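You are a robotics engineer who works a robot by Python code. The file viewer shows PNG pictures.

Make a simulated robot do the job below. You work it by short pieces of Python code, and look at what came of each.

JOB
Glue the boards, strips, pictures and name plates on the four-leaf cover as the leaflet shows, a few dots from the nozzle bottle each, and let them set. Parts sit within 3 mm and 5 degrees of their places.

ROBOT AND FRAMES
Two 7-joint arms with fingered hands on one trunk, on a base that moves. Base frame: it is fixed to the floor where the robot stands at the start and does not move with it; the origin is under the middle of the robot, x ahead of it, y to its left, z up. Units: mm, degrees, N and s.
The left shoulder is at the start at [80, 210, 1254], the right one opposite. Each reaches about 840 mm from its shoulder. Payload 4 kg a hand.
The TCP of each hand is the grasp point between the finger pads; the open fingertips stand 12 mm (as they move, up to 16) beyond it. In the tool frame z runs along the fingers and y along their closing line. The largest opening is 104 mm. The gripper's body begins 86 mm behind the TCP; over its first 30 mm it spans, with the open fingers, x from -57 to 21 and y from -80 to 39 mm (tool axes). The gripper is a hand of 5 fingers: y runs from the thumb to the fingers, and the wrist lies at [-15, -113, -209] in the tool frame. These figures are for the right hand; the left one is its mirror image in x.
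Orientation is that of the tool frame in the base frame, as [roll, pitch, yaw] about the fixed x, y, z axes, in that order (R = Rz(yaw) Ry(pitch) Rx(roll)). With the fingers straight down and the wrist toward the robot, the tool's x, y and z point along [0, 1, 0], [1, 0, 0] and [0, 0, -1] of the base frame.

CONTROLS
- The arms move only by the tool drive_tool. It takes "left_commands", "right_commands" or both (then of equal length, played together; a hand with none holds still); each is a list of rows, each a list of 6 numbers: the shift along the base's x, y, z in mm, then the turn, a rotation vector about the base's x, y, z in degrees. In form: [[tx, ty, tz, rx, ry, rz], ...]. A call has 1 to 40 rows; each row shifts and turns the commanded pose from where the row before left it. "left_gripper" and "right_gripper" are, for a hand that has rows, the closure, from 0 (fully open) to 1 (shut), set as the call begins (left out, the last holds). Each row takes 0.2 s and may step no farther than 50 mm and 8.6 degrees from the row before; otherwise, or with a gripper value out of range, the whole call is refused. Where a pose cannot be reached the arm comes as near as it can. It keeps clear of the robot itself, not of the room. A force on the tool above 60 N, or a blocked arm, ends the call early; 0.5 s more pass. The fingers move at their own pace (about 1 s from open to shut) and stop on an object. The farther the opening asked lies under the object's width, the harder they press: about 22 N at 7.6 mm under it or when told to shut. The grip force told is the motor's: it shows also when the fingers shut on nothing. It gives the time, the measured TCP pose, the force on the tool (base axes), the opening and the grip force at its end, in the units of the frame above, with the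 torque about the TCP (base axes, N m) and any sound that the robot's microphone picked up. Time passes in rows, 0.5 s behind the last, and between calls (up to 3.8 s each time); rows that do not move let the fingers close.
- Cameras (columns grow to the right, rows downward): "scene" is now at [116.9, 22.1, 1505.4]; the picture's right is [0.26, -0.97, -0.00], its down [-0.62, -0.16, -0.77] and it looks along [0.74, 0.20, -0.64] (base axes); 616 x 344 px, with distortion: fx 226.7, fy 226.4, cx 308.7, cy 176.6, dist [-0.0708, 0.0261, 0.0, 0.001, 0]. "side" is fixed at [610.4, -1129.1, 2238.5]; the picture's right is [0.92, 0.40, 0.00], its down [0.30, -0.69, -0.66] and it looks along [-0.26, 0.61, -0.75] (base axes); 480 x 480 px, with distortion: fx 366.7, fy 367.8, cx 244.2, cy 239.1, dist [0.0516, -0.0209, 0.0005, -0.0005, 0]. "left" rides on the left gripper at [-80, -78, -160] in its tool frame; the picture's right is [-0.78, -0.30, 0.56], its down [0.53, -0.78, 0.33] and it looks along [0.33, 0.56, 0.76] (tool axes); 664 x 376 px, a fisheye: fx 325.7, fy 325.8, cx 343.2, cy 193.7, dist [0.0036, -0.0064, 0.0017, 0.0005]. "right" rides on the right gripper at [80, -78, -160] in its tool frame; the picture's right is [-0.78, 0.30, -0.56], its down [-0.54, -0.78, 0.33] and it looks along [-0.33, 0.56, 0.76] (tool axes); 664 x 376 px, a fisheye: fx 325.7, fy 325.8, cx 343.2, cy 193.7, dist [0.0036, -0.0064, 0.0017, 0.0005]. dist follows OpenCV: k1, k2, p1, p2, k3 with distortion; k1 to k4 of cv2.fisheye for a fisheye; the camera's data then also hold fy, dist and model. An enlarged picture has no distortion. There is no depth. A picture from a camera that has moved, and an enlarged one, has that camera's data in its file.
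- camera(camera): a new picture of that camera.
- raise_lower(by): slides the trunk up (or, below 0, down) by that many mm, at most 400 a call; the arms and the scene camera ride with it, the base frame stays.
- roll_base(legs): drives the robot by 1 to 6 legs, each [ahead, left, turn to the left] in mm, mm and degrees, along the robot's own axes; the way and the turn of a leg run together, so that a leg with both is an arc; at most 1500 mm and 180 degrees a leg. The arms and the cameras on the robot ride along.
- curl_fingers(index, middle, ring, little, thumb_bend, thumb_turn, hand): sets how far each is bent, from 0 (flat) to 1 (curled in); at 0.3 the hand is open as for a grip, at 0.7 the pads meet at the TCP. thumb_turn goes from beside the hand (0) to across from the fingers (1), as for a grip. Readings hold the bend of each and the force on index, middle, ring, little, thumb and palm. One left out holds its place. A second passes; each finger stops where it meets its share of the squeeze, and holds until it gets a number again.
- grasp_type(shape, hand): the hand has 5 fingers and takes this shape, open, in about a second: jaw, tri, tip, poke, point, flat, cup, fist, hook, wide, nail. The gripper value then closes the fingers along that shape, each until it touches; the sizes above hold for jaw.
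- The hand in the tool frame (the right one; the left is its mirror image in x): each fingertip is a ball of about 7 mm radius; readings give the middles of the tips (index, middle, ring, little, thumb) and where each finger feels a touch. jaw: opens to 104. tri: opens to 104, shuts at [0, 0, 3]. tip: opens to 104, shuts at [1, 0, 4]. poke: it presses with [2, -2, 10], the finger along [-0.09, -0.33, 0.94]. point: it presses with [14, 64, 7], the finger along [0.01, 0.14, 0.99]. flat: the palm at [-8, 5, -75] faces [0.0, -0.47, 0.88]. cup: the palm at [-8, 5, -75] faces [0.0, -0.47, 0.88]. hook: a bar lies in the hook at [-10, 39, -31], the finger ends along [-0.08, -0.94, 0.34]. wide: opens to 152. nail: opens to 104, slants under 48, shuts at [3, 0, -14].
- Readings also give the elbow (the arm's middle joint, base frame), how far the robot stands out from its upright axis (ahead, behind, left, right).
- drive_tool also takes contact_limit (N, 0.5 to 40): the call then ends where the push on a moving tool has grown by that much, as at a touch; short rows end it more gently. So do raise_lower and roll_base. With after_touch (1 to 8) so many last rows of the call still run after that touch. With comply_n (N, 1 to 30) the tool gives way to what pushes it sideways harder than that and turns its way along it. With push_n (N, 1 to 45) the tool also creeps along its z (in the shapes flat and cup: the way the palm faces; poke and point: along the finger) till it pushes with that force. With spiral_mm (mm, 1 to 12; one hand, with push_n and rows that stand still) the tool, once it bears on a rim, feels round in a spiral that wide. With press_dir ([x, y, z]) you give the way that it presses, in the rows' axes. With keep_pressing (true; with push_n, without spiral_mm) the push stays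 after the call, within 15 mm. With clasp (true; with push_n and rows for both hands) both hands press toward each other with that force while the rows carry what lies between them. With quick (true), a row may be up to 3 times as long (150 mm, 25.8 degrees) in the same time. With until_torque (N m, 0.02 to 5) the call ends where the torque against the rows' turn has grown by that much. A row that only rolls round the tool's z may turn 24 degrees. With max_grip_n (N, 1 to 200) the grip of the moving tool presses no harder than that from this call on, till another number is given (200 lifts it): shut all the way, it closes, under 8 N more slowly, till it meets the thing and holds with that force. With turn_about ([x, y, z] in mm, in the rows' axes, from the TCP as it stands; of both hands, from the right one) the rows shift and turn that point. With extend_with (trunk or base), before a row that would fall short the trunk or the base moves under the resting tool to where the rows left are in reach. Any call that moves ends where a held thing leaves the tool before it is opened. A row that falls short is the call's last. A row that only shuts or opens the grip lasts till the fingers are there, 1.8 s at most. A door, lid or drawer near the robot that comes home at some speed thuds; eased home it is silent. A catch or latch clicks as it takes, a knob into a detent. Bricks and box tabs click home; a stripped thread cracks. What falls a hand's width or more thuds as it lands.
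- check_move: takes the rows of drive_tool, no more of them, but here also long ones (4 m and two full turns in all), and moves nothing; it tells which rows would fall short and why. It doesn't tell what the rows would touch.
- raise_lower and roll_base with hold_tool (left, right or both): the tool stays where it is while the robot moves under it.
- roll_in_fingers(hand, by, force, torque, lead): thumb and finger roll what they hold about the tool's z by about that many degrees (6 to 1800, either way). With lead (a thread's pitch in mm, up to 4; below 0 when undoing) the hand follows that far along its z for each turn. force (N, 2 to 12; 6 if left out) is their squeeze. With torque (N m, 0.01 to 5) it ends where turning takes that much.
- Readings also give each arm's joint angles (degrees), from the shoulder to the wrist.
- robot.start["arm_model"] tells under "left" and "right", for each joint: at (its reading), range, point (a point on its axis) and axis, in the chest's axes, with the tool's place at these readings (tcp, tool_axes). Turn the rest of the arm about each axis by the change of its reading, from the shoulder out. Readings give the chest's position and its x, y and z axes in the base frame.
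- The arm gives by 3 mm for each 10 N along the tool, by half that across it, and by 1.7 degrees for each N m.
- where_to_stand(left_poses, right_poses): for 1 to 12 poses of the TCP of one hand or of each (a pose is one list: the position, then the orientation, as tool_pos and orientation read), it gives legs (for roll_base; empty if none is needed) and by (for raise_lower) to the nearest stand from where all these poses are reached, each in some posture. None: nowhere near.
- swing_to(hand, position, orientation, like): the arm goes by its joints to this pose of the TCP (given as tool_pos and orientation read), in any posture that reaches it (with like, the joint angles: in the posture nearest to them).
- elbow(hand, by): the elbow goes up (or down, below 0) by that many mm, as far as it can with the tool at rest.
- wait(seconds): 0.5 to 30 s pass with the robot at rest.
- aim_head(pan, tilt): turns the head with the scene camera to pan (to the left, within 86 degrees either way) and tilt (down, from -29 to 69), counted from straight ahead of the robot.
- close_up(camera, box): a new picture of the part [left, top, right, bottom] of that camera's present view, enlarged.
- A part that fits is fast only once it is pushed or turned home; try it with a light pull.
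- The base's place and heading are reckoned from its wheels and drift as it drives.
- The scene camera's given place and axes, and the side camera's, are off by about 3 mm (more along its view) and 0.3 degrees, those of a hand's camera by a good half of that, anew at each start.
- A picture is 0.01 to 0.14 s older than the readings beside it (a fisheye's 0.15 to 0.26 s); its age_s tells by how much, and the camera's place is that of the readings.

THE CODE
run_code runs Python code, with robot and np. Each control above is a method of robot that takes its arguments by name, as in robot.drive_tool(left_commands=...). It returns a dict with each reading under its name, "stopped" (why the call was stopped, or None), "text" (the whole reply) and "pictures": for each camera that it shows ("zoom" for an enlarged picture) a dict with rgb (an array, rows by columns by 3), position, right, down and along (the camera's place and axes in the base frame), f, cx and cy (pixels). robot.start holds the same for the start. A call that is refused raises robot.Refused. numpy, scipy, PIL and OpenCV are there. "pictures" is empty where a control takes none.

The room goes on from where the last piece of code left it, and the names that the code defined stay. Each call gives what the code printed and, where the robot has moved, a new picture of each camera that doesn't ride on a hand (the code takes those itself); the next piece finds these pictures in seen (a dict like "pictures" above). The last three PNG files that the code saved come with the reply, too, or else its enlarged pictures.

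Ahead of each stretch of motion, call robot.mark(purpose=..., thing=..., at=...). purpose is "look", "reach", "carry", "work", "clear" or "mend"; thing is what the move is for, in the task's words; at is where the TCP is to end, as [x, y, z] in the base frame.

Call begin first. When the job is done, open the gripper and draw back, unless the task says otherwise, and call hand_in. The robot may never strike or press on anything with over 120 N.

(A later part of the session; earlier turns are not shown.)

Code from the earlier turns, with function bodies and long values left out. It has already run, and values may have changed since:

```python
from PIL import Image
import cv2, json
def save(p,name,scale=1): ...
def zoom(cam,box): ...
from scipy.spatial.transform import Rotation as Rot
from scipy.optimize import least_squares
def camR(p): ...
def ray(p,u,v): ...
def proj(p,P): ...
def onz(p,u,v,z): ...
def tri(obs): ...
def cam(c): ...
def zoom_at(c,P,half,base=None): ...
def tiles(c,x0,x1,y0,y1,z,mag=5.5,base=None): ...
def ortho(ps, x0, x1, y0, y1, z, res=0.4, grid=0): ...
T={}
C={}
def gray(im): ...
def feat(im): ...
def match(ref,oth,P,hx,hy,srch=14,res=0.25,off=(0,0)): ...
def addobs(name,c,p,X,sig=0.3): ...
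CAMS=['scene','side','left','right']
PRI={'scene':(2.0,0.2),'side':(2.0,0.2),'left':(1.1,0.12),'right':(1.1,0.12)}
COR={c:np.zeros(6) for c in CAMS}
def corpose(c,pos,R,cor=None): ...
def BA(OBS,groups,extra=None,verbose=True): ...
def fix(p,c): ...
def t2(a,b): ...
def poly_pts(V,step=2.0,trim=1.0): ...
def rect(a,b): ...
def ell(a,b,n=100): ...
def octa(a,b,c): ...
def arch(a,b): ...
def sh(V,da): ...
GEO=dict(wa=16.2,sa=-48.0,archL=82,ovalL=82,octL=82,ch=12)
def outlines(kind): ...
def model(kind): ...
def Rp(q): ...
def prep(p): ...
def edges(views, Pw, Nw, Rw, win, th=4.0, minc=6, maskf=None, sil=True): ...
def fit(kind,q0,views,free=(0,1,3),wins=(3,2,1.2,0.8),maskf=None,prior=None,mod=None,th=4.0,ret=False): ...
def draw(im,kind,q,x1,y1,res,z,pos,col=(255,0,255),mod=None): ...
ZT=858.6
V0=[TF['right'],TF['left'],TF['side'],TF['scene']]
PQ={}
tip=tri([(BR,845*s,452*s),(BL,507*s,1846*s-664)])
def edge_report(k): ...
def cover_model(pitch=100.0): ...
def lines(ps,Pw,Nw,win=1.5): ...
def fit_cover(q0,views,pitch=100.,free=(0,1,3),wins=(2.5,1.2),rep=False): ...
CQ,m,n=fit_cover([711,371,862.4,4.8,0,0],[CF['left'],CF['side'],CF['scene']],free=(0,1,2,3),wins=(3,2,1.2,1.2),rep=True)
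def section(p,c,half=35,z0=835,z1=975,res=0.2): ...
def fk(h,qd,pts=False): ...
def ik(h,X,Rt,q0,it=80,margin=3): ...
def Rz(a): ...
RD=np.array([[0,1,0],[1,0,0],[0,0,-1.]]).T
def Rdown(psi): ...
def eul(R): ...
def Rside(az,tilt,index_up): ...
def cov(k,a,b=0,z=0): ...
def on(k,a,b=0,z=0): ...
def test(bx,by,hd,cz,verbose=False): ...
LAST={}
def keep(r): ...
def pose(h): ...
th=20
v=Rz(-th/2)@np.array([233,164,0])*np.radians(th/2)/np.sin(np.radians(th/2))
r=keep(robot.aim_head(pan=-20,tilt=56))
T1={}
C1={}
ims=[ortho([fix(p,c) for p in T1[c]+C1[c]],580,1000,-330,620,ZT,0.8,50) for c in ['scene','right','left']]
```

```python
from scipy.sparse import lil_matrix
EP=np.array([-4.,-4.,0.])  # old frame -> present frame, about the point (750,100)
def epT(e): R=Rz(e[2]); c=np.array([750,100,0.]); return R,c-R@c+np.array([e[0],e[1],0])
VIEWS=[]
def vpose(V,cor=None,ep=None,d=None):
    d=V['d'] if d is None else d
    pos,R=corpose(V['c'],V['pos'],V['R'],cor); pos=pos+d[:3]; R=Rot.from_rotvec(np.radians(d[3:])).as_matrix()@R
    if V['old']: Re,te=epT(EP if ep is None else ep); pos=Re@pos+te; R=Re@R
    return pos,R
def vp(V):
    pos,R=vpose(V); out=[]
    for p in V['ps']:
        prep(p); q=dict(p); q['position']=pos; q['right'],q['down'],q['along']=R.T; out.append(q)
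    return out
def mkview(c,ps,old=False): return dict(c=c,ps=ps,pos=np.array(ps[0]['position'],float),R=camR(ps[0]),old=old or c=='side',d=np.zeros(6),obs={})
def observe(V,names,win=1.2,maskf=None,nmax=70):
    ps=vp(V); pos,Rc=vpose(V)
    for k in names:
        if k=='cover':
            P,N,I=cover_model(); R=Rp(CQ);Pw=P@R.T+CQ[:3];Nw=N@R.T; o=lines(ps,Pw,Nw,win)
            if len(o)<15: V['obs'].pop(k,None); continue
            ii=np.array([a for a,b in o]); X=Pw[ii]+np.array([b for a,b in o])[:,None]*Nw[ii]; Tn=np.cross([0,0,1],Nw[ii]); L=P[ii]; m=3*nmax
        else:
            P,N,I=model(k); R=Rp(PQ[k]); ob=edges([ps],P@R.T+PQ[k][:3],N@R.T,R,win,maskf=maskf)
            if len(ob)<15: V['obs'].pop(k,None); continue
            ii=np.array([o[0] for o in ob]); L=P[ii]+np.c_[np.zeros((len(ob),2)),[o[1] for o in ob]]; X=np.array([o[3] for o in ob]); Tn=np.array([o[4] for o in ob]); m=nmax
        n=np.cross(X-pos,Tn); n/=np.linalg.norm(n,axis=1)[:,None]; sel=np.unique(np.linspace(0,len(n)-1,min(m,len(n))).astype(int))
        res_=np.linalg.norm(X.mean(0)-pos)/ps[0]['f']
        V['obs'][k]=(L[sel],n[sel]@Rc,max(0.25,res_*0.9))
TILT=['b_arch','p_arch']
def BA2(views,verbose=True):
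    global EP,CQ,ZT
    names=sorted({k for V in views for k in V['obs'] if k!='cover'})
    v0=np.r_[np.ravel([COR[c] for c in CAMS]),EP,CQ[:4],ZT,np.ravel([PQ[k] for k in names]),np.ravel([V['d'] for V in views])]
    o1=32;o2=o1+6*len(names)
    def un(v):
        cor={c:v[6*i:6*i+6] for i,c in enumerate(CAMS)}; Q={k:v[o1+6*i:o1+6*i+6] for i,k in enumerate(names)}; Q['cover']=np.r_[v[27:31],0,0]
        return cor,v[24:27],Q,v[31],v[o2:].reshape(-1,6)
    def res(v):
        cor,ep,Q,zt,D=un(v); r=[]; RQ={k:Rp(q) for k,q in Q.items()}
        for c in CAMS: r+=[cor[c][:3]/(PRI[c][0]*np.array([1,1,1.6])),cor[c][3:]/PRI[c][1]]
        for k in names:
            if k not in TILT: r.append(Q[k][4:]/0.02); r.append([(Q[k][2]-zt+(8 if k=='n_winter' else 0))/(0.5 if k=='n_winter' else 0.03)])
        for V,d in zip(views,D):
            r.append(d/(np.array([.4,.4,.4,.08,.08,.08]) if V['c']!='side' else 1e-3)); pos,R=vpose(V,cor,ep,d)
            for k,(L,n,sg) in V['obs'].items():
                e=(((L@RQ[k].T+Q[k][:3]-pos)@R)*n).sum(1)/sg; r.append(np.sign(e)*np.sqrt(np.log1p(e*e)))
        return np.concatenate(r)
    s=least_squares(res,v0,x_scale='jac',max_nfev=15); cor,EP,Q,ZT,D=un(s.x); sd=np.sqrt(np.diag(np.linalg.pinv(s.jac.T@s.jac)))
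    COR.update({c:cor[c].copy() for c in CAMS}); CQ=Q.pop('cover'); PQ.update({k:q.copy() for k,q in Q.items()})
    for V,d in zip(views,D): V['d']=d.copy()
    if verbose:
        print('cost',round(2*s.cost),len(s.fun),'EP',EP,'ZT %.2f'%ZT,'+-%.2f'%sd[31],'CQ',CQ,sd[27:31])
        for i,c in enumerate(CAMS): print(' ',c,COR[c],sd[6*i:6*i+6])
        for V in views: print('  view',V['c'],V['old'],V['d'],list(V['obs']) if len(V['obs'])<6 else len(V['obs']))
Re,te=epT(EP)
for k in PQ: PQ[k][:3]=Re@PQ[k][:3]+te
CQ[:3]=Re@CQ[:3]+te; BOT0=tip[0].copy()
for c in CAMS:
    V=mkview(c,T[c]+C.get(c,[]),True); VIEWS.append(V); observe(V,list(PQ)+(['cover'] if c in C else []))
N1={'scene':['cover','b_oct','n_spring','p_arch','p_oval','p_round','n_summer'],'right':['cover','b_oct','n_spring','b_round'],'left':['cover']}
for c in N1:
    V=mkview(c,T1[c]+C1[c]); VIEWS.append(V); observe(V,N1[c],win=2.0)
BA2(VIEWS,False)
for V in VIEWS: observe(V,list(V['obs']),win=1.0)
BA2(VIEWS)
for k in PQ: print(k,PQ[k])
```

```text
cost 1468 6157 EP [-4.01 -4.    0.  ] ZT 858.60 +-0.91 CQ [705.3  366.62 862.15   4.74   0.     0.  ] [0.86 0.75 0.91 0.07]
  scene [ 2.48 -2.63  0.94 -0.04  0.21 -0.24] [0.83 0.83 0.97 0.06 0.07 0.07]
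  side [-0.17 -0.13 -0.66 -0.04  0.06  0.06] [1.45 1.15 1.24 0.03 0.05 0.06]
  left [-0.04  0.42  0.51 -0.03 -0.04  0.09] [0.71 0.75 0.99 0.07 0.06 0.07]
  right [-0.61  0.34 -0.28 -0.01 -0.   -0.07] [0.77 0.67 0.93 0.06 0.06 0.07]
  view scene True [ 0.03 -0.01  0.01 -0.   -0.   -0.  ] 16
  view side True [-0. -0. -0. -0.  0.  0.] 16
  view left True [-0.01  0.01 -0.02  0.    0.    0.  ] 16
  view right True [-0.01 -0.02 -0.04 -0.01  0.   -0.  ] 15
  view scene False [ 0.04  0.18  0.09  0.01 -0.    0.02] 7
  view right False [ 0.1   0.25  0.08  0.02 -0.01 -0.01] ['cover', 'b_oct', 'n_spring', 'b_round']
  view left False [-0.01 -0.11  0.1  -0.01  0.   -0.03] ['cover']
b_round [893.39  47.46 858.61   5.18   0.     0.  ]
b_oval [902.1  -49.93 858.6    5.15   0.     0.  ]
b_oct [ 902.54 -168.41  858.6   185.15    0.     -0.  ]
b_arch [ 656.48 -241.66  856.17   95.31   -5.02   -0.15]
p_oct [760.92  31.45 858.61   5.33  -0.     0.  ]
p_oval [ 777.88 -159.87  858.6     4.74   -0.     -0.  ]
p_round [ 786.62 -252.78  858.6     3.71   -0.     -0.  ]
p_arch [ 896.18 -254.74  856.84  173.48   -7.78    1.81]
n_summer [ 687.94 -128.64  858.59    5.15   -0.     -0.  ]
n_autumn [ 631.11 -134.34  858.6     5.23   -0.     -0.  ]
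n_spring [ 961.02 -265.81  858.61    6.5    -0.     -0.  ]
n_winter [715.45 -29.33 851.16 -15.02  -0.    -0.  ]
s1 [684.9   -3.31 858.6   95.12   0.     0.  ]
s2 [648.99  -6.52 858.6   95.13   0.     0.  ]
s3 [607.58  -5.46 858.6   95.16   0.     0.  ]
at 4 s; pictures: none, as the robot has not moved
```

```python
def GN(res,v0,robust,it=8,eps=1e-3):
    v=np.array(v0,float)
    for _ in range(it):
        r=res(v); J=np.stack([(res(v+eps*np.eye(len(v))[i])-r)/eps for i in range(len(v))],1)
        w=np.where(robust,1/(1+r*r),1.); H=J.T@(J*w[:,None]); dv=-np.linalg.solve(H+1e-9*np.eye(len(v)),J.T@(w*r)); v+=dv
        if abs(dv).max()<0.01: break
    return v,res(v),np.sqrt(np.diag(np.linalg.inv(H+1e-9*np.eye(len(v)))))
def BA2(views,verbose=True):
    global EP,CQ,ZT
    names=sorted({k for V in views for k in V['obs'] if k!='cover'})
    v0=np.r_[np.ravel([COR[c] for c in CAMS]),EP,CQ[:4],ZT,np.ravel([PQ0[k] for k in names]),np.ravel([V['d'] for V in views])]
    o1=32;o2=o1+6*len(names)
    def un(v):
        cor={c:v[6*i:6*i+6] for i,c in enumerate(CAMS)}; Q={k:v[o1+6*i:o1+6*i+6] for i,k in enumerate(names)}; Q['cover']=np.r_[v[27:31],0,0]
        return cor,v[24:27],Q,v[31],v[o2:].reshape(-1,6)
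    def res(v,split=False):
        cor,ep,Q,zt,D=un(v); r=[];e=[]; RQ={k:Rp(q) for k,q in Q.items()}
        for c in CAMS: r+=[cor[c][:3]/(PRI[c][0]*np.array([1,1,1.6])),cor[c][3:]/PRI[c][1]]
        for k in names:
            if k=='p_round': r.append([(Q[k][3]-4)/0.1])
            if k not in TILT: r.append(Q[k][4:]/0.02); r.append([(Q[k][2]-zt+(8 if k=='n_winter' else 0))/(0.5 if k=='n_winter' else 0.03)])
        for V,d in zip(views,D):
            r.append(d/(np.array([.4,.4,.4,.08,.08,.08]) if V['c']!='side' else 1e-3)); pos,R=vpose(V,cor,ep,d)
            for k,(L,n,sg) in V['obs'].items(): e.append((((L@RQ[k].T+Q[k][:3]-pos)@R)*n).sum(1)/sg)
        r=np.concatenate(r);e=np.concatenate(e)
        return np.r_[np.zeros(len(r),bool),np.ones(len(e),bool)] if split else np.r_[r,e]
    rob=res(v0,True); x,r,sd=GN(res,v0,rob); cor,EP,Q,ZT,D=un(x)
    COR.update({c:cor[c].copy() for c in CAMS}); CQ=Q.pop('cover')
    for k,q in Q.items():
        PQ0[k]=q.copy()
        if k not in MOVED: PQ[k]=q.copy()
    for V,d in zip(views,D): V['d']=d.copy()
    if verbose:
        print('prior cost %.1f'%(r[~rob]**2).sum(),'med %.2f'%np.median(abs(r[rob])),'EP',EP,'ZT %.2f'%ZT,'+-%.2f'%sd[31],'CQ',CQ,sd[27:31])
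        for i,c in enumerate(CAMS): print(' ',c,COR[c],sd[6*i:6*i+6])
        if verbose>1:
            for V in views: print('  view',V['c'],V['old'],V['d'],list(V['obs']) if len(V['obs'])<6 else len(V['obs']))
MOVED=set(); PQ0={k:q.copy() for k,q in PQ.items()}
for V in VIEWS[4:]: observe(V,N1[V['c']],win=2.0)
BA2(VIEWS,False)
for V in VIEWS: observe(V,list(V['obs']),win=1.0)
BA2(VIEWS,2)
for k in PQ: print(k,PQ[k])
```

```text
prior cost 22.1 med 0.27 EP [-4.19 -4.14 -0.05] ZT 858.32 +-0.90 CQ [704.39 366.33 861.69   4.71   0.     0.  ] [0.83 0.74 0.9  0.07]
  scene [ 2.65 -4.86  0.67 -0.2   0.17 -0.22] [0.81 0.81 0.97 0.06 0.07 0.07]
  side [-0.32  1.15  0.72 -0.    0.05  0.06] [1.44 1.12 1.2  0.03 0.05 0.06]
  left [ 0.75  0.69 -0.07 -0.04 -0.04  0.12] [0.7  0.74 0.99 0.07 0.06 0.07]
  right [-0.76 -0.1  -0.33 -0.08 -0.01 -0.13] [0.77 0.67 0.92 0.06 0.06 0.07]
  view scene True [ 0.2  -0.    0.13 -0.05  0.04 -0.01] 16
  view side True [-0. -0. -0. -0.  0. -0.] 16
  view left True [-0.04  0.02  0.05  0.01  0.02  0.04] 16
  view right True [-0.17  0.01 -0.15 -0.08  0.03  0.  ] 15
  view scene False [-0.06 -0.05  0.03 -0.   -0.02  0.02] 7
  view right False [0.1  0.12 0.11 0.03 0.03 0.02] ['cover', 'b_oct', 'n_spring', 'b_round']
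  view left False [-0.05 -0.07 -0.13  0.03  0.02 -0.06] ['cover']
b_round [891.93  46.83 858.31   5.16   0.     0.  ]
b_oval [900.55 -50.54 858.31   5.1    0.     0.  ]
b_oct [ 900.98 -168.88  858.31  185.13   -0.     -0.  ]
b_arch [ 655.28 -242.05  856.12   95.3    -5.02    0.01]
p_oct [759.8   30.88 858.33   5.11  -0.01  -0.  ]
p_oval [ 776.47 -160.41  858.33    4.81   -0.     -0.  ]
p_round [ 785.22 -253.23  858.33    4.     -0.     -0.  ]
p_arch [ 894.71 -255.19  856.53  173.35   -7.88    2.11]
n_summer [ 686.8  -129.04  858.31    5.19    0.     -0.  ]
n_autumn [ 630.   -134.77  858.32    5.23   -0.     -0.  ]
n_spring [ 959.45 -266.25  858.32    6.72   -0.     -0.  ]
n_winter [714.21 -29.8  850.85 -15.08  -0.    -0.  ]
s1 [683.72  -3.78 858.31  95.12   0.     0.  ]
s2 [647.84  -6.93 858.31  95.12   0.    -0.  ]
s3 [606.42  -5.87 858.32  95.19  -0.     0.  ]
at 4 s; pictures: none, as the robot has not moved
```

```python
Re,te=epT(EP); BOT=Re@BOT0+te+[-1.0,-0.3,-0.3]; print(BOT)
robot.mark(purpose='reach',thing='nozzle bottle',at=[725,-80,880])
r=keep(robot.grasp_type(shape='tri',hand='left')); print(r['clock'],r['left_fingertips'],r['left_bend'],r['left_grip_width'])
robot.mark(purpose='reach',thing='board with the eight-sided window',at=[907,-168,865])
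r=keep(robot.grasp_type(shape='tri',hand='right')); print(r['clock'],r['right_fingertips'],r['right_bend'],r['right_grip_width'])
X,R=pose('left'); a=zoom_at('scene',X+R@[0,-30,-70],70); b=zoom_at('side',X+R@[0,-40,-90],42)
X,R=pose('right'); c=zoom_at('side',X+R@[0,-40,-90],48)
save(a,'a.png',2); save(np.hstack([b['rgb'],c['rgb']]),'b.png',1.7); save(cam('right'),'c.png',1.5)
```

```text
[731.42 -80.57 964.64]
5.1 [[-7.9, 57.7, 2.9], [8.5, 59.3, 3.8], [25.0, -8.2, -51.3], [36.1, -8.9, -57.1], [-0.4, -58.5, 2.2]] [0.31, 0.3, 0.93, 0.93, 0.3, 0.97] 102.0
6.0 [[9.6, 57.9, 3.2], [-8.9, 59.4, 3.5], [-24.8, -6.5, -52.9], [-37.2, -9.4, -55.6], [-0.1, -59.1, 1.6]] [0.31, 0.3, 0.93, 0.92, 0.3, 0.97] 102.1
at 6 s; pictures: scene, side, a.png, b.png, c.png
```

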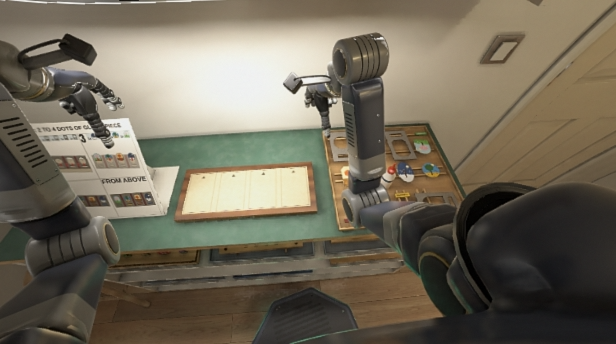

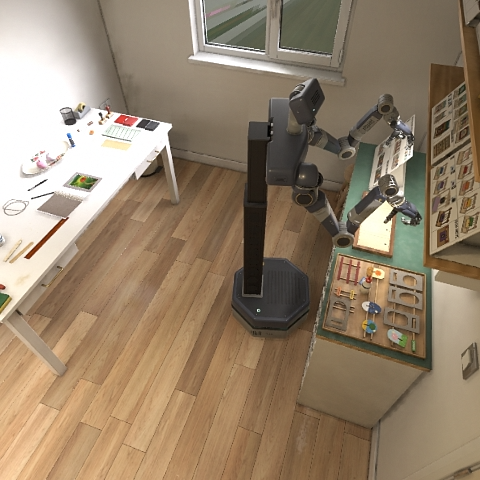

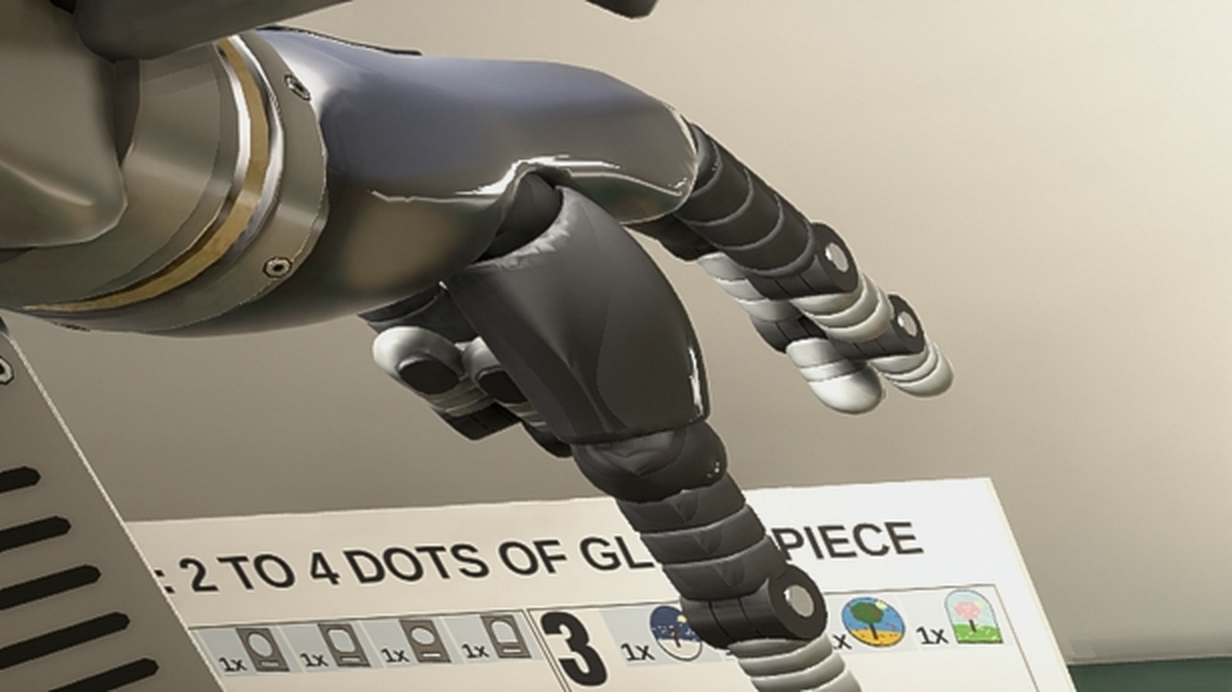

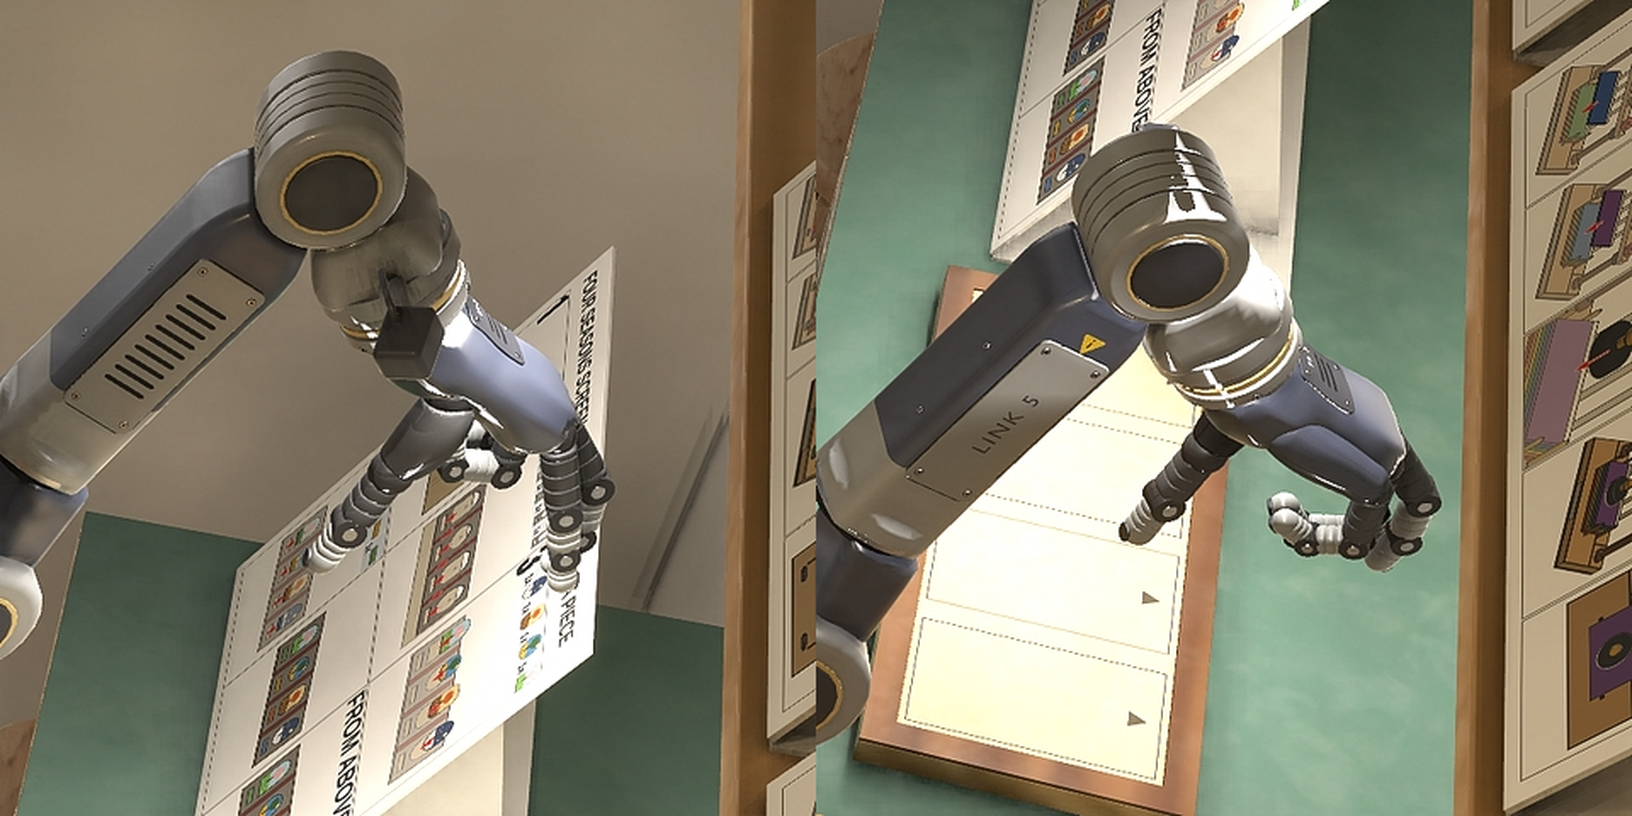

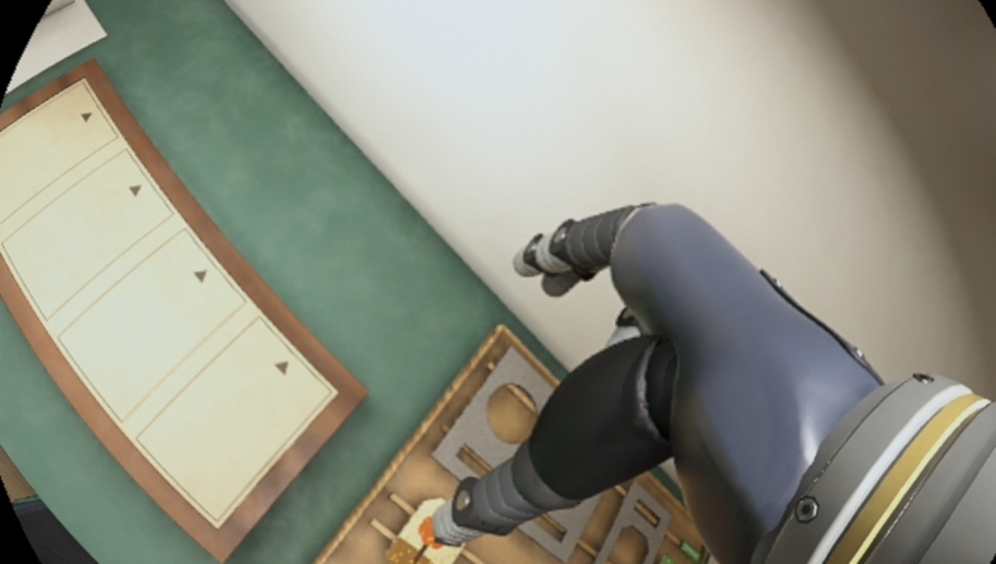

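```python
def view(c,ps): return vp(mkview(c,ps if isinstance(ps,list) else [ps]))
def onplane(p,u,v,P0,n):
    o,d=ray(p,u,v); return o+d*((P0-o)@n)/(d@n)
def tf(h,P): X,R=pose(h); return (np.array(P)-X)@R
X,R=pose('right'); c2_=zoom_at('side',X+R@[0,0,-45],22); pc=view('side',c2_)[0]
im=np.array(Image.fromarray(c2_['rgb']).resize((1200,1200),Image.LANCZOS))
for t in LAST['right_fingertips']:
    uv=(proj(pc,X+R@np.array(t))[0]+.5)*2.5-.5; cv2.circle(im,tuple(int(round(a)) for a in uv),int(7*2.5*pc['f']/np.linalg.norm(X-pc['position'])),(255,0,0),1)
save(im,'a.png'); print(tf('right',pc['position']))
XL,RL=pose('left'); d=zoom_at('scene',XL+RL@[-40,-50,-110],75); pd_=view('scene',d)[0]
im=np.array(Image.fromarray(d['rgb']).resize((1232,692),Image.LANCZOS))
for t in LAST['left_fingertips']+[[-80,-78,-160]]:
    uv=(proj(pd_,XL+RL@np.array(t))[0]+.5)*2-.5; cv2.circle(im,tuple(int(round(a)) for a in uv),int(7*2*pd_['f']/((XL+RL@np.array(t)-pd_['position'])@pd_['along'])),(255,0,0),1)
save(im,'b.png')
zr=zoom_at('right',X+R@[0,30,-10],70); pz=view('right',zr)[0]; im=np.array(Image.fromarray(zr['rgb']).resize((zr['rgb'].shape[1]*2,zr['rgb'].shape[0]*2),Image.LANCZOS))
for t in LAST['right_fingertips']:
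    uv=(proj(pz,X+R@np.array(t))[0]+.5)*2-.5; cv2.circle(im,tuple(int(round(a)) for a in uv),int(7*2*pz['f']/((X+R@np.array(t)-pz['position'])@pz['along'])),(255,0,0),1)
save(im,'c.png')
```

```text
[-1145.85  -599.85 -1145.55]
at 6 s; pictures: a.png, b.png, c.png
```

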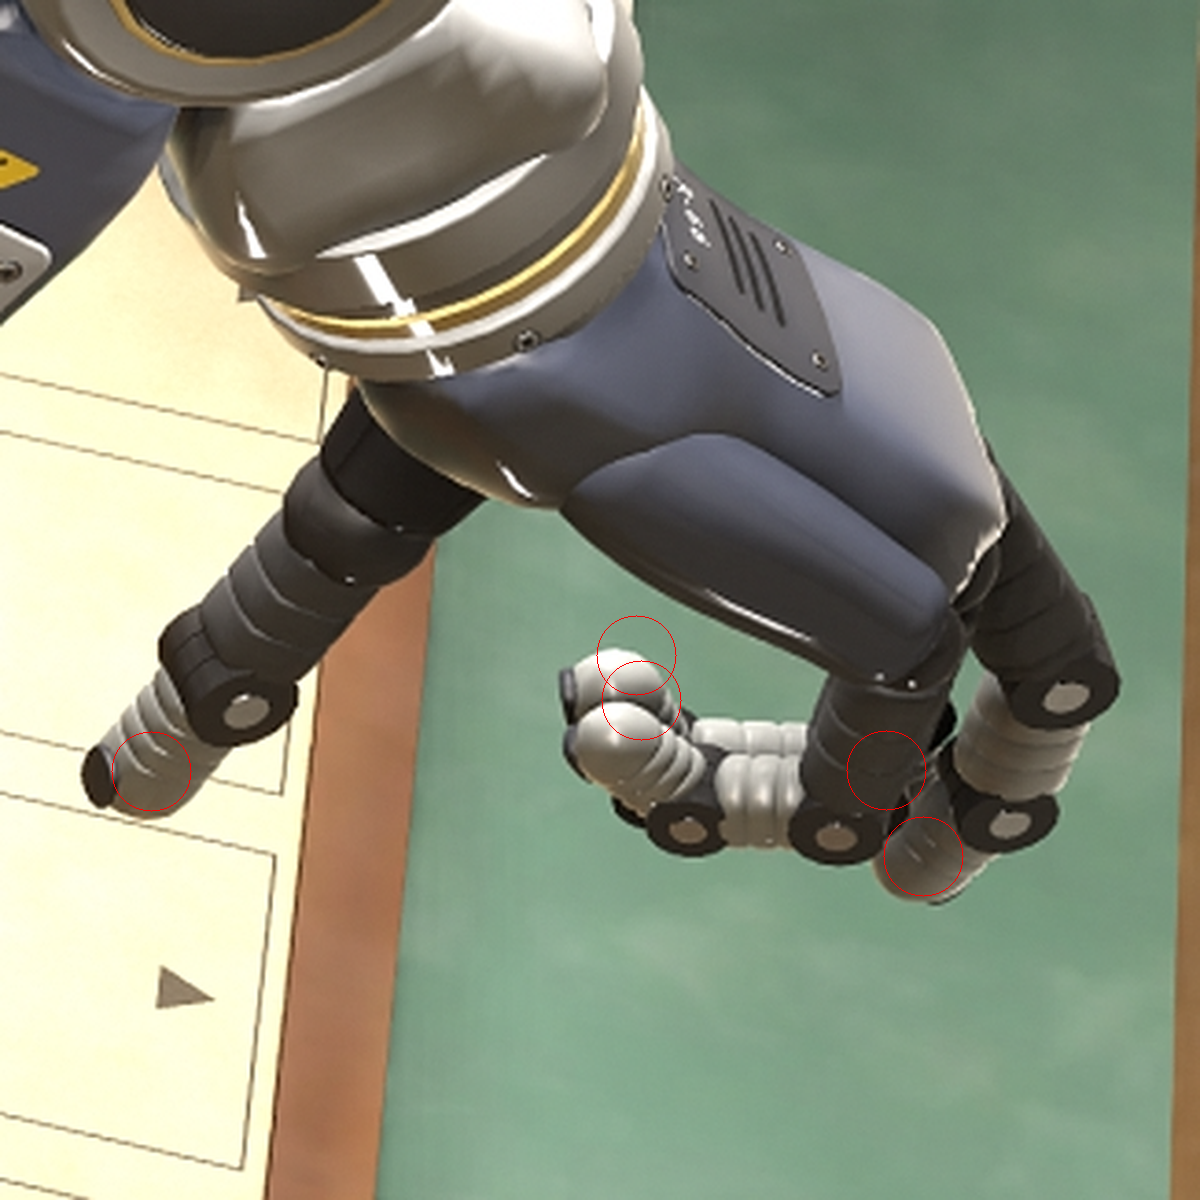

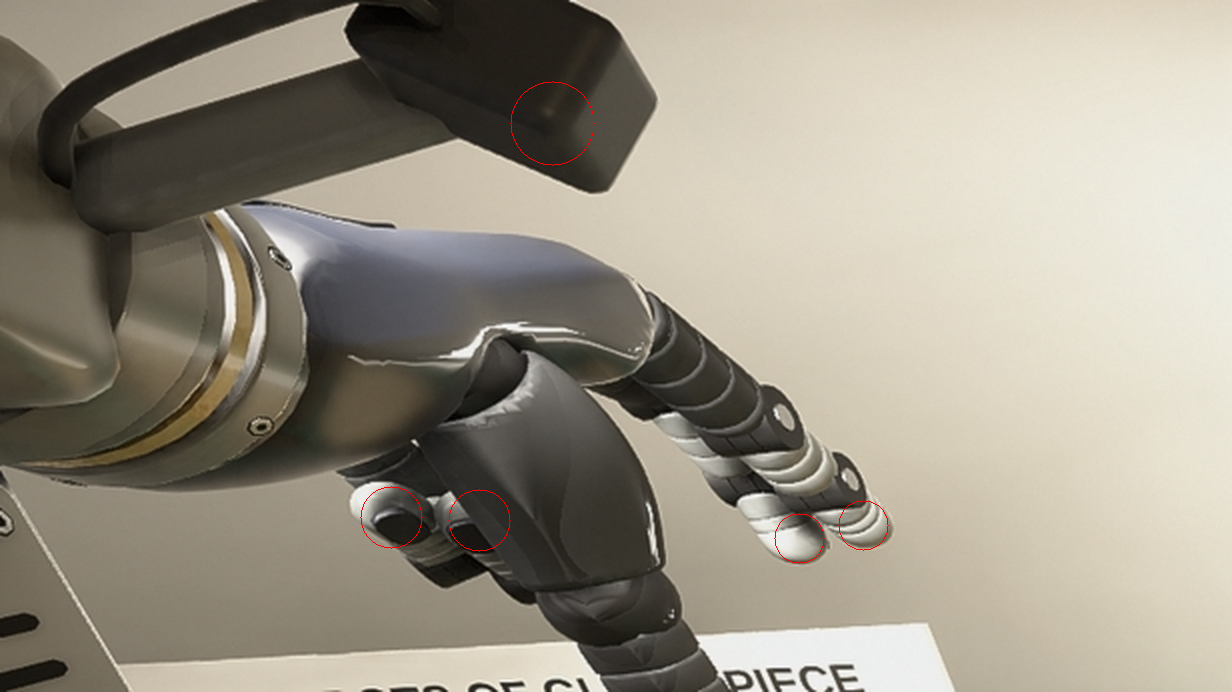

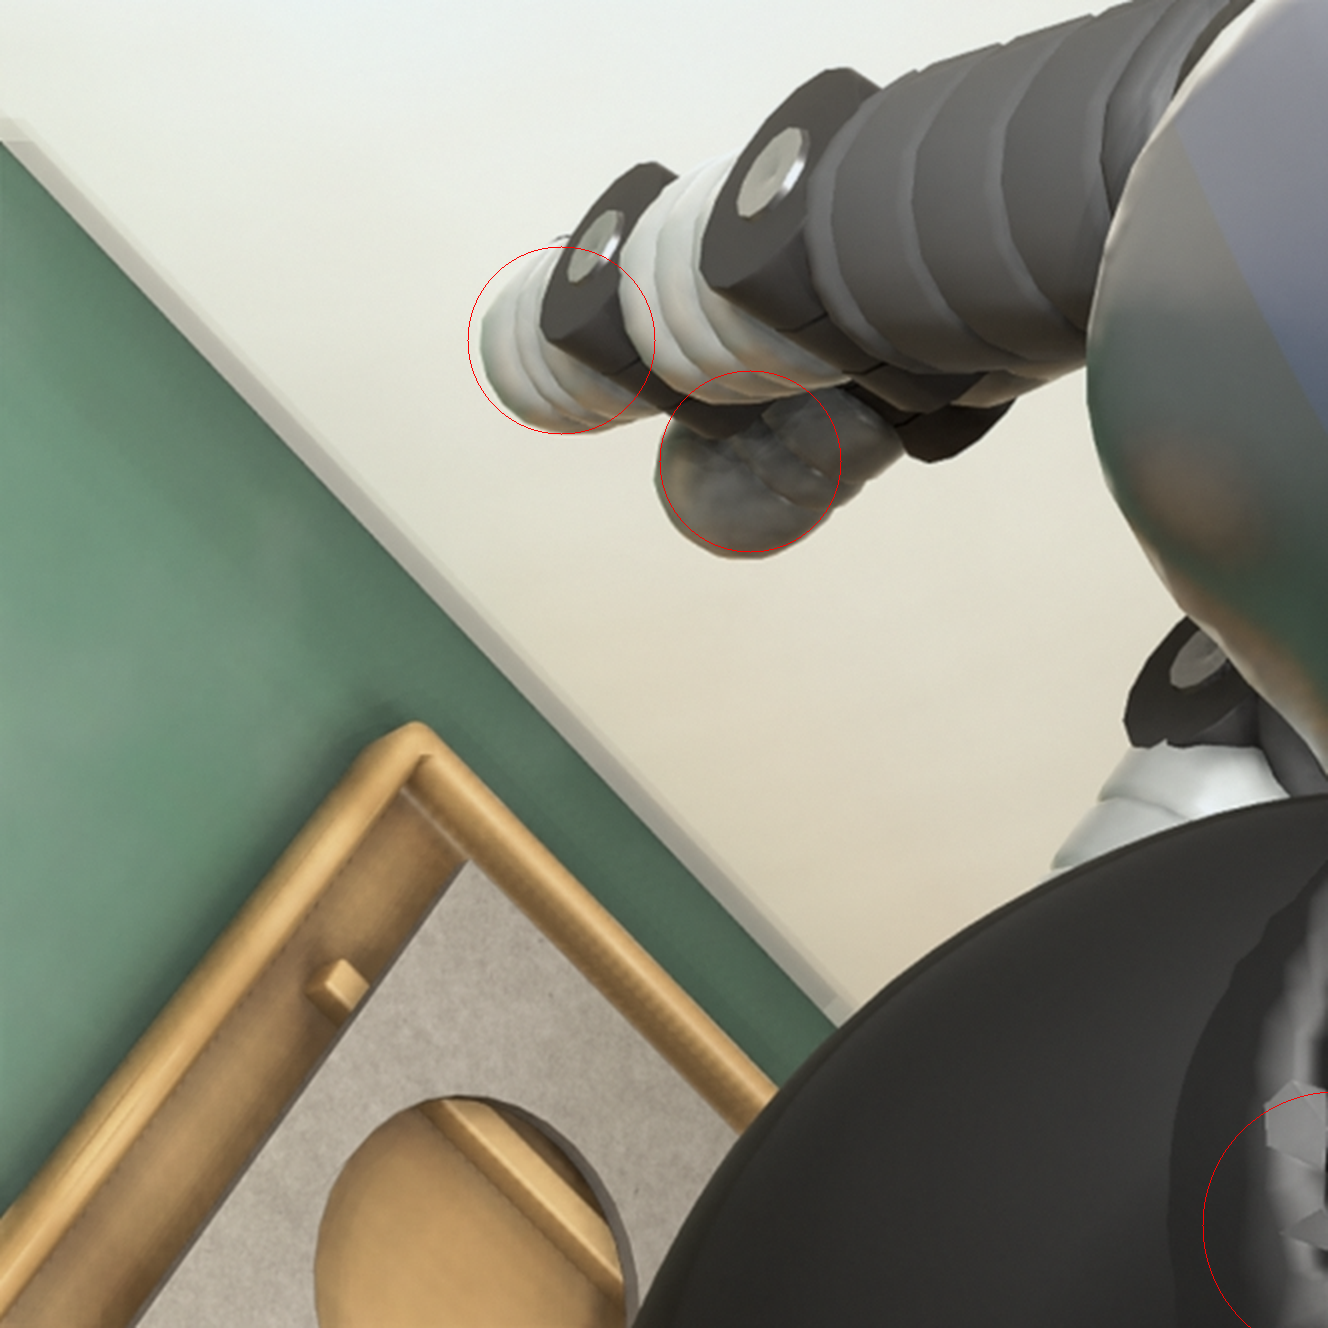

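```python
X,R=pose('right')
for n,uv,xt in [('little PIP',(835,835),-53),('little DIP',(688,828),-48),('little tip',(620,745),-38),('ring tip',(620,690),-25),('mid PIP',(1065,697),-19),('mid DIP',(1010,823),-17),('thumb IP',(245,712),-9),('thumb tip',(150,772),0)]:
    print(n,tf('right',onplane(pc,(uv[0]+.5)/2.5-.5,(uv[1]+.5)/2.5-.5,X+R@[xt,0,0],R[:,0])))
XL,RL=pose('left'); bb=view('side',b)[0]
for n,ua,ub in [('idx PIP',(782,416),(567,520)),('idx DIP',(850,478),(559,559))]:
    P,e=tri([(pd_,ua[0]/2-.25,ua[1]/2-.25),(bb,(ub[0]+.5)/1.7-.5,(ub[1]+.5)/1.7-.5)]); print(n,tf('left',P),e)
for n,uv,xt in [('ring DIP',(507,476),19),('ring tip',(457,468),25)]:
    print(n,tf('left',onplane(bb,(uv[0]+.5)/1.7-.5,(uv[1]+.5)/1.7-.5,XL+RL@[xt,0,0],RL[:,0])))
im=np.array(Image.fromarray(b['rgb']).resize((1200,1200),Image.LANCZOS))
rc=np.array([[-0.78,-0.30,0.56],[0.53,-0.78,0.33],[0.33,0.56,0.76]]).T
for sx in(-1,1):
  for sy in(-1,1):
    for dz in(0,-24):
        uv=(proj(bb,XL+RL@(np.array([-80,-78,-160])+rc@[sx*21,sy*21,dz]))[0]+.5)*2.5-.5; cv2.circle(im,tuple(int(a) for a in uv),3,(255,0,0),-1)
save(im,'a.png')
```

```text
little PIP [-53.    19.52 -44.7 ]
little DIP [-48.     0.46 -39.67]
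little tip [-38.    -9.78 -46.71]
ring tip [-25.    -6.62 -45.59]
mid PIP [-19.    62.57 -42.65]
mid DIP [-17.    65.14 -12.89]
thumb IP [ -9.   -52.84 -21.3 ]
thumb tip [  0.   -59.12   1.86]
idx PIP [-16.48  46.03 -37.17] [0.0, 0.0]
idx DIP [-18.17  48.85 -15.99] [0.2, 0.2]
ring DIP [ 19.    24.39 -37.95]
ring tip [ 25.     1.11 -37.64]
at 6 s; pictures: a.png
```

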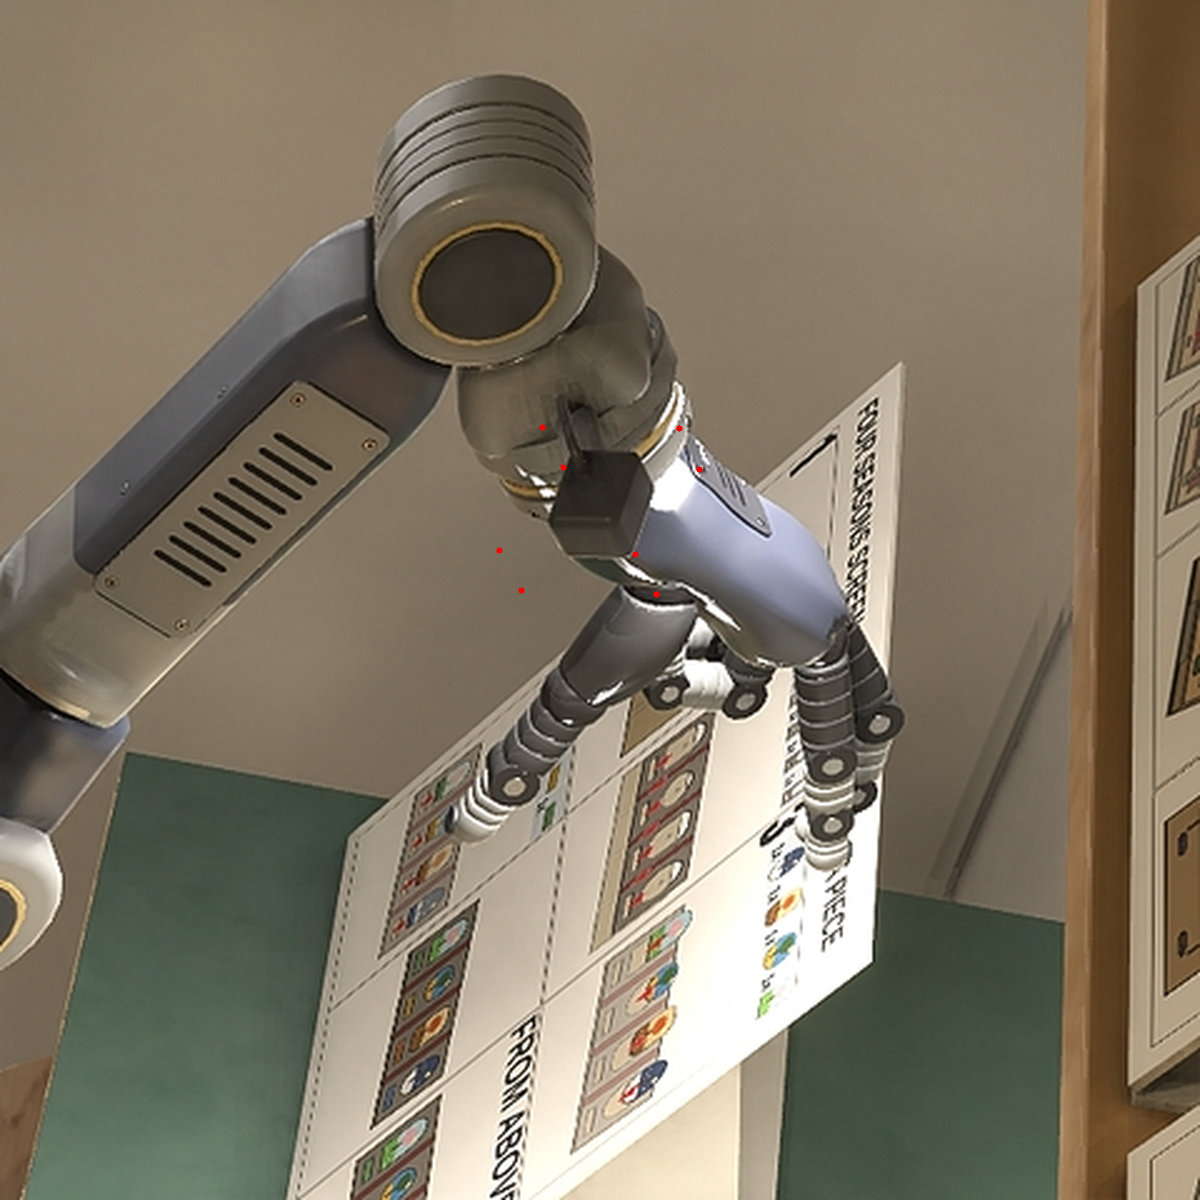

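```python
from scipy.interpolate import PchipInterpolator
def rv(R): return np.degrees(Rot.from_matrix(R).as_rotvec())
def Rv(v): return Rot.from_rotvec(np.radians(v)).as_matrix()
def dense(start,wps,blend=25):
    # polyline through the way points with rounded corners
    Ps=[np.array(start[0],float)];Rs=[start[1]]
    for w in wps: Ps.append(np.array(w[0],float)); Rs.append(Rs[-1] if w[1] is None else w[1])
    P=[Ps[0]];Q=[Rot.from_matrix(Rs[0]).as_quat()]
    for i in range(len(Ps)-1):
        d=rv(Rs[i+1]@Rs[i].T); n=max(1,int(max(np.linalg.norm(Ps[i+1]-Ps[i]),np.linalg.norm(d)*5.5)/0.5))
        t=np.arange(1,n+1)/n; P+=list(Ps[i]+t[:,None]*(Ps[i+1]-Ps[i]))
        for q in (Rot.from_rotvec(np.radians(t[:,None]*d))*Rot.from_matrix(Rs[i])).as_quat(): Q.append(q if q@Q[-1]>0 else -q)
    P=np.array(P);Q=np.array(Q);A=np.c_[P,Q];S=np.vstack([np.zeros(7),np.cumsum(A,0)]);i=np.arange(len(A));k=np.minimum(np.minimum(i,len(A)-1-i),int(blend*2))
    A=(S[i+k+1]-S[i-k])/(2*k+1)[:,None]; return A[:,:3],A[:,3:]
def plan(start,wps,v=42,blend=25,v0=14,v1=8,n=None):
    P,Q=dense(start,wps,blend); Rr=Rot.from_quat(Q)
    ds=np.maximum(np.linalg.norm(np.diff(P,axis=0),axis=1),np.degrees((Rr[1:]*Rr[:-1].inv()).magnitude())*5.5); s=np.r_[0,np.cumsum(ds)]; L=s[-1]
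    sm=(s[1:]+s[:-1])/2; sp=np.minimum(v,np.minimum(np.sqrt(v0**2+2*16*sm),np.sqrt(v1**2+2*10*(L-sm)))); t=np.r_[0,np.cumsum(ds/sp)]
    n=max(n or 0,int(np.ceil(t[-1])),1); f=np.interp(np.linspace(0,t[-1],n+1),t,np.arange(len(t)))
    Pn=np.stack([np.interp(f,np.arange(len(t)),P[:,j]) for j in range(3)],1); Rn=Rot.from_quat(np.stack([np.interp(f,np.arange(len(t)),Q[:,j]) for j in range(4)],1))
    rows=np.c_[np.diff(Pn,axis=0),np.degrees((Rn[1:]*Rn[:-1].inv()).as_rotvec())]
    return rows,Pn,Rn.as_matrix()
def L_(rows): return [[round(float(a),4) for a in r] for r in rows]
def spheres(h):
    s=1 if h=='left' else -1
    S=[(-9,30,2,9),(9,30,3,9),(0,-30,2,9),(-10,45,-25,12),(10,55,-25,12),(0,-45,-25,12),(45,20,-44,10),(41,0,-39,9),(27,0,-36,9),(27,24,-38,9),(42,20,-75,17),(-5,25,-75,18),(0,-40,-60,18),(35,-15,-100,22),(0,-25,-100,24),(15,-50,-128,42),(15,-72,-155,48),(15,-113,-209,58),(-84,-85,-169,19)]
    S=np.array(S,float); S[:,0]*=s; return S
def clearance(h,Pn,Rn,extra=None,bottle=True):
    S=spheres(h); 
    if extra is not None: S=np.vstack([S,extra])
    out={}
    for i,(X,R) in enumerate(zip(Pn,Rn)):
        W=S[:,:3]@R.T+X; r=S[:,3]; B=(W-[704,366,0])@Rz(4.75)  # bench axes about the cover's middle
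        def box(lo,hi): return np.linalg.norm(np.maximum(np.maximum(np.array(lo)-B,B-np.array(hi)),0),axis=1)-r
        d={'bench':box([-168,-725,0],[250,730,842]),'cover':box([-94,-217,800],[94,217,866]),'tray':box([-150,-685,800],[250,-255,859]),'wall':box([252,-2000,0],[400,2000,3000]),'shelf':box([62,-800,1345],[300,700,1700])}
        t=np.clip(((B[:,0]+66)*152+(B[:,2]-843)*263)/(152**2+263**2),0,1); dd=np.hypot(B[:,0]+66-152*t,B[:,2]-843-263*t); d['leaflet']=np.hypot(dd,np.maximum(250-B[:,1],0))-r
        if bottle: d['bottle']=np.hypot(np.maximum(np.hypot(W[:,0]-BOT[0],W[:,1]-BOT[1])-np.where(W[:,2]>935,8,19),0),np.maximum(W[:,2]-965,0))-r
        for k,v_ in d.items():
            j=v_.argmin()
            if k not in out or v_[j]<out[k][0]: out[k]=(round(float(v_[j])),i,int(j))
    return {k:v for k,v in out.items() if v[0]<40}
def brief(r):
    s='t=%.1f stop=%s'%(r['clock'],r['stopped'])
    for h in('left','right'):
        if h+'_tool_pos' in r: s+='\n %s %s %s F%s w=%.1f gf=%.1f ff=%s q=%s'%(h[0],r[h+'_tool_pos'],r[h+'_orientation'],r[h+'_wrist_force'],r[h+'_grip_width'],r[h+'_finger_force'],r[h+'_finger forces'],np.round(r[h+'_joint angles']).astype(int).tolist())
    ex=[l for l in r['text'].split('\n') if l.split(':')[0] not in robot.start]
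    return s+('\n '+' | '.join(ex) if ex else '')
def drive(left=None,right=None,show=True,**kw):
    if left is not None and right is not None:
        n=max(len(left),len(right)); left=np.vstack([left,np.zeros((n-len(left),6))]); right=np.vstack([right,np.zeros((n-len(right),6))])
    if left is not None: kw['left_commands']=L_(left)
    if right is not None: kw['right_commands']=L_(right)
    r=keep(robot.drive_tool(**kw))
    if show: print(brief(r))
    return r
def chk(left=None,right=None):
    kw={}
    if left is not None and right is not None:
        n=max(len(left),len(right)); left=np.vstack([left,np.zeros((n-len(left),6))]); right=np.vstack([right,np.zeros((n-len(right),6))])
    if left is not None: kw['left_commands']=L_(left)
    if right is not None: kw['right_commands']=L_(right)
    return robot.check_move(**kw)['text']
AZ=-68;AL=20
RG=Rside(AZ,AL,True); XG=np.array([BOT[0],BOT[1],897.])-RG[:,2]*7
hz=Rz(AZ)@[1,0,0]; XP=XG-65*hz+[0,0,25]
lr,lP,lR=plan(pose('left'),[([660,330,1090],Rv(0.5*rv(RG@pose('left')[1].T))@pose('left')[1]),(XG-150*hz+[0,0,75],RG),(XP,RG)],blend=60)
Ra=Rp(PQ['b_arch'])@RD; XA=on('b_arch',-32.5)
rr,rP,rR=plan(pose('right'),[([700,-190,1050],Rdown(75)),(XA+[0,0,110],Ra),(XA+[0,0,35],Ra)],blend=50)
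print(len(lr),len(rr),clearance('left',lP,lR),clearance('right',rP,rR)); print(chk(lr,rr))
_,P_,R_=plan((XP,RG),[(XG,RG)]); print(clearance('left',P_,R_,bottle=False))
```

```text
18 15 {'tray': (28, 18, 6)} {'bench': (33, 15, 2), 'tray': (16, 15, 2)}
every row is in reach
left fingertips at the last pose, as now bent (base frame): [[759.0, 2.0, 932.0], [758.0, 6.0, 915.0], [673.0, 38.0, 921.0], [669.0, 47.0, 911.0], [648.0, -39.0, 925.0]]
right fingertips at the last pose, as now bent (base frame): [[642.0, -218.0, 891.0], [660.0, -215.0, 890.0], [683.0, -284.0, 940.0], [695.0, -286.0, 944.0], [662.0, -333.0, 882.0]]
{'bench': (20, 4, 6), 'tray': (3, 4, 6)}
at 6 s; pictures: scene, side
```

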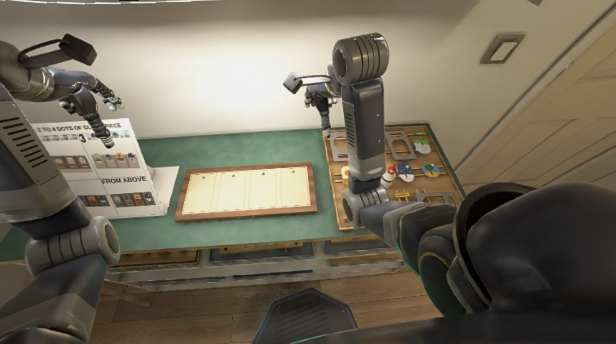

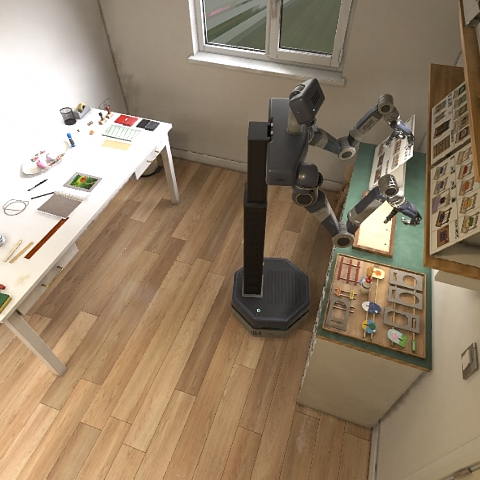

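```python
robot.mark(purpose='reach',thing='nozzle bottle (left hand) and arch board (right hand)',at=[float(a) for a in XP])
r=drive(lr,rr,left_gripper=0.3,right_gripper=0.8,max_grip_n=4)
print(r['left_fingertips'],r['right_fingertips'],r['chest position'],r['left_elbow'],r['right_elbow'])
print('err',pose('left')[0]-XP,rv(pose('left')[1]@RG.T),pose('right')[0]-rP[-1],rv(pose('right')[1]@Ra.T))
save(np.vstack([cam('left')['rgb'],cam('right')['rgb']]),'a.png',1.6)
```

```text
t=10.8 stop=None
 l [704.2, -13.8, 925.1] [179.6, 69.9, 111.9] F[0.3, -0.7, 0.6] w=72.6 gf=0.0 ff=[0.0, 0.1, 0.0, 0.1, 0.0, 0.0] q=[-46, 21, -24, 69, -42, -24, 130]
 r [657.0, -273.6, 887.7] [174.9, -0.1, -174.8] F[0.3, -0.4, -0.3] w=20.8 gf=0.1 ff=[0.0, 0.0, 0.1, 0.1, 0.0, 0.1] q=[97, 60, -67, 50, 87, -111, -121]
 left joints allow a turn about the tool's z of: [10.0, -170.0] | right joints allow a turn about the tool's z of: [210.0, -60.0]
[[-9.0, 43.2, 4.5], [9.2, 43.5, 4.4], [25.7, -6.8, -55.9], [36.6, -8.2, -60.7], [0.0, -43.7, 2.7]] [[8.1, 16.9, 4.7], [-9.4, 16.7, 4.2], [-25.1, -7.2, -54.8], [-35.4, -9.5, -62.0], [-0.5, -18.3, 2.4]] [234.2, 162.9, 1253.4] [322.3, 354.7, 968.8] [418.6, -257.6, 1090.8]
err [-0.41  0.4   0.71] [ 0.14 -0.09  0.28] [-1.27  0.69 -0.58] [ 0.08  0.09 -0.1 ]
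at 11 s; pictures: scene, side, a.png
```

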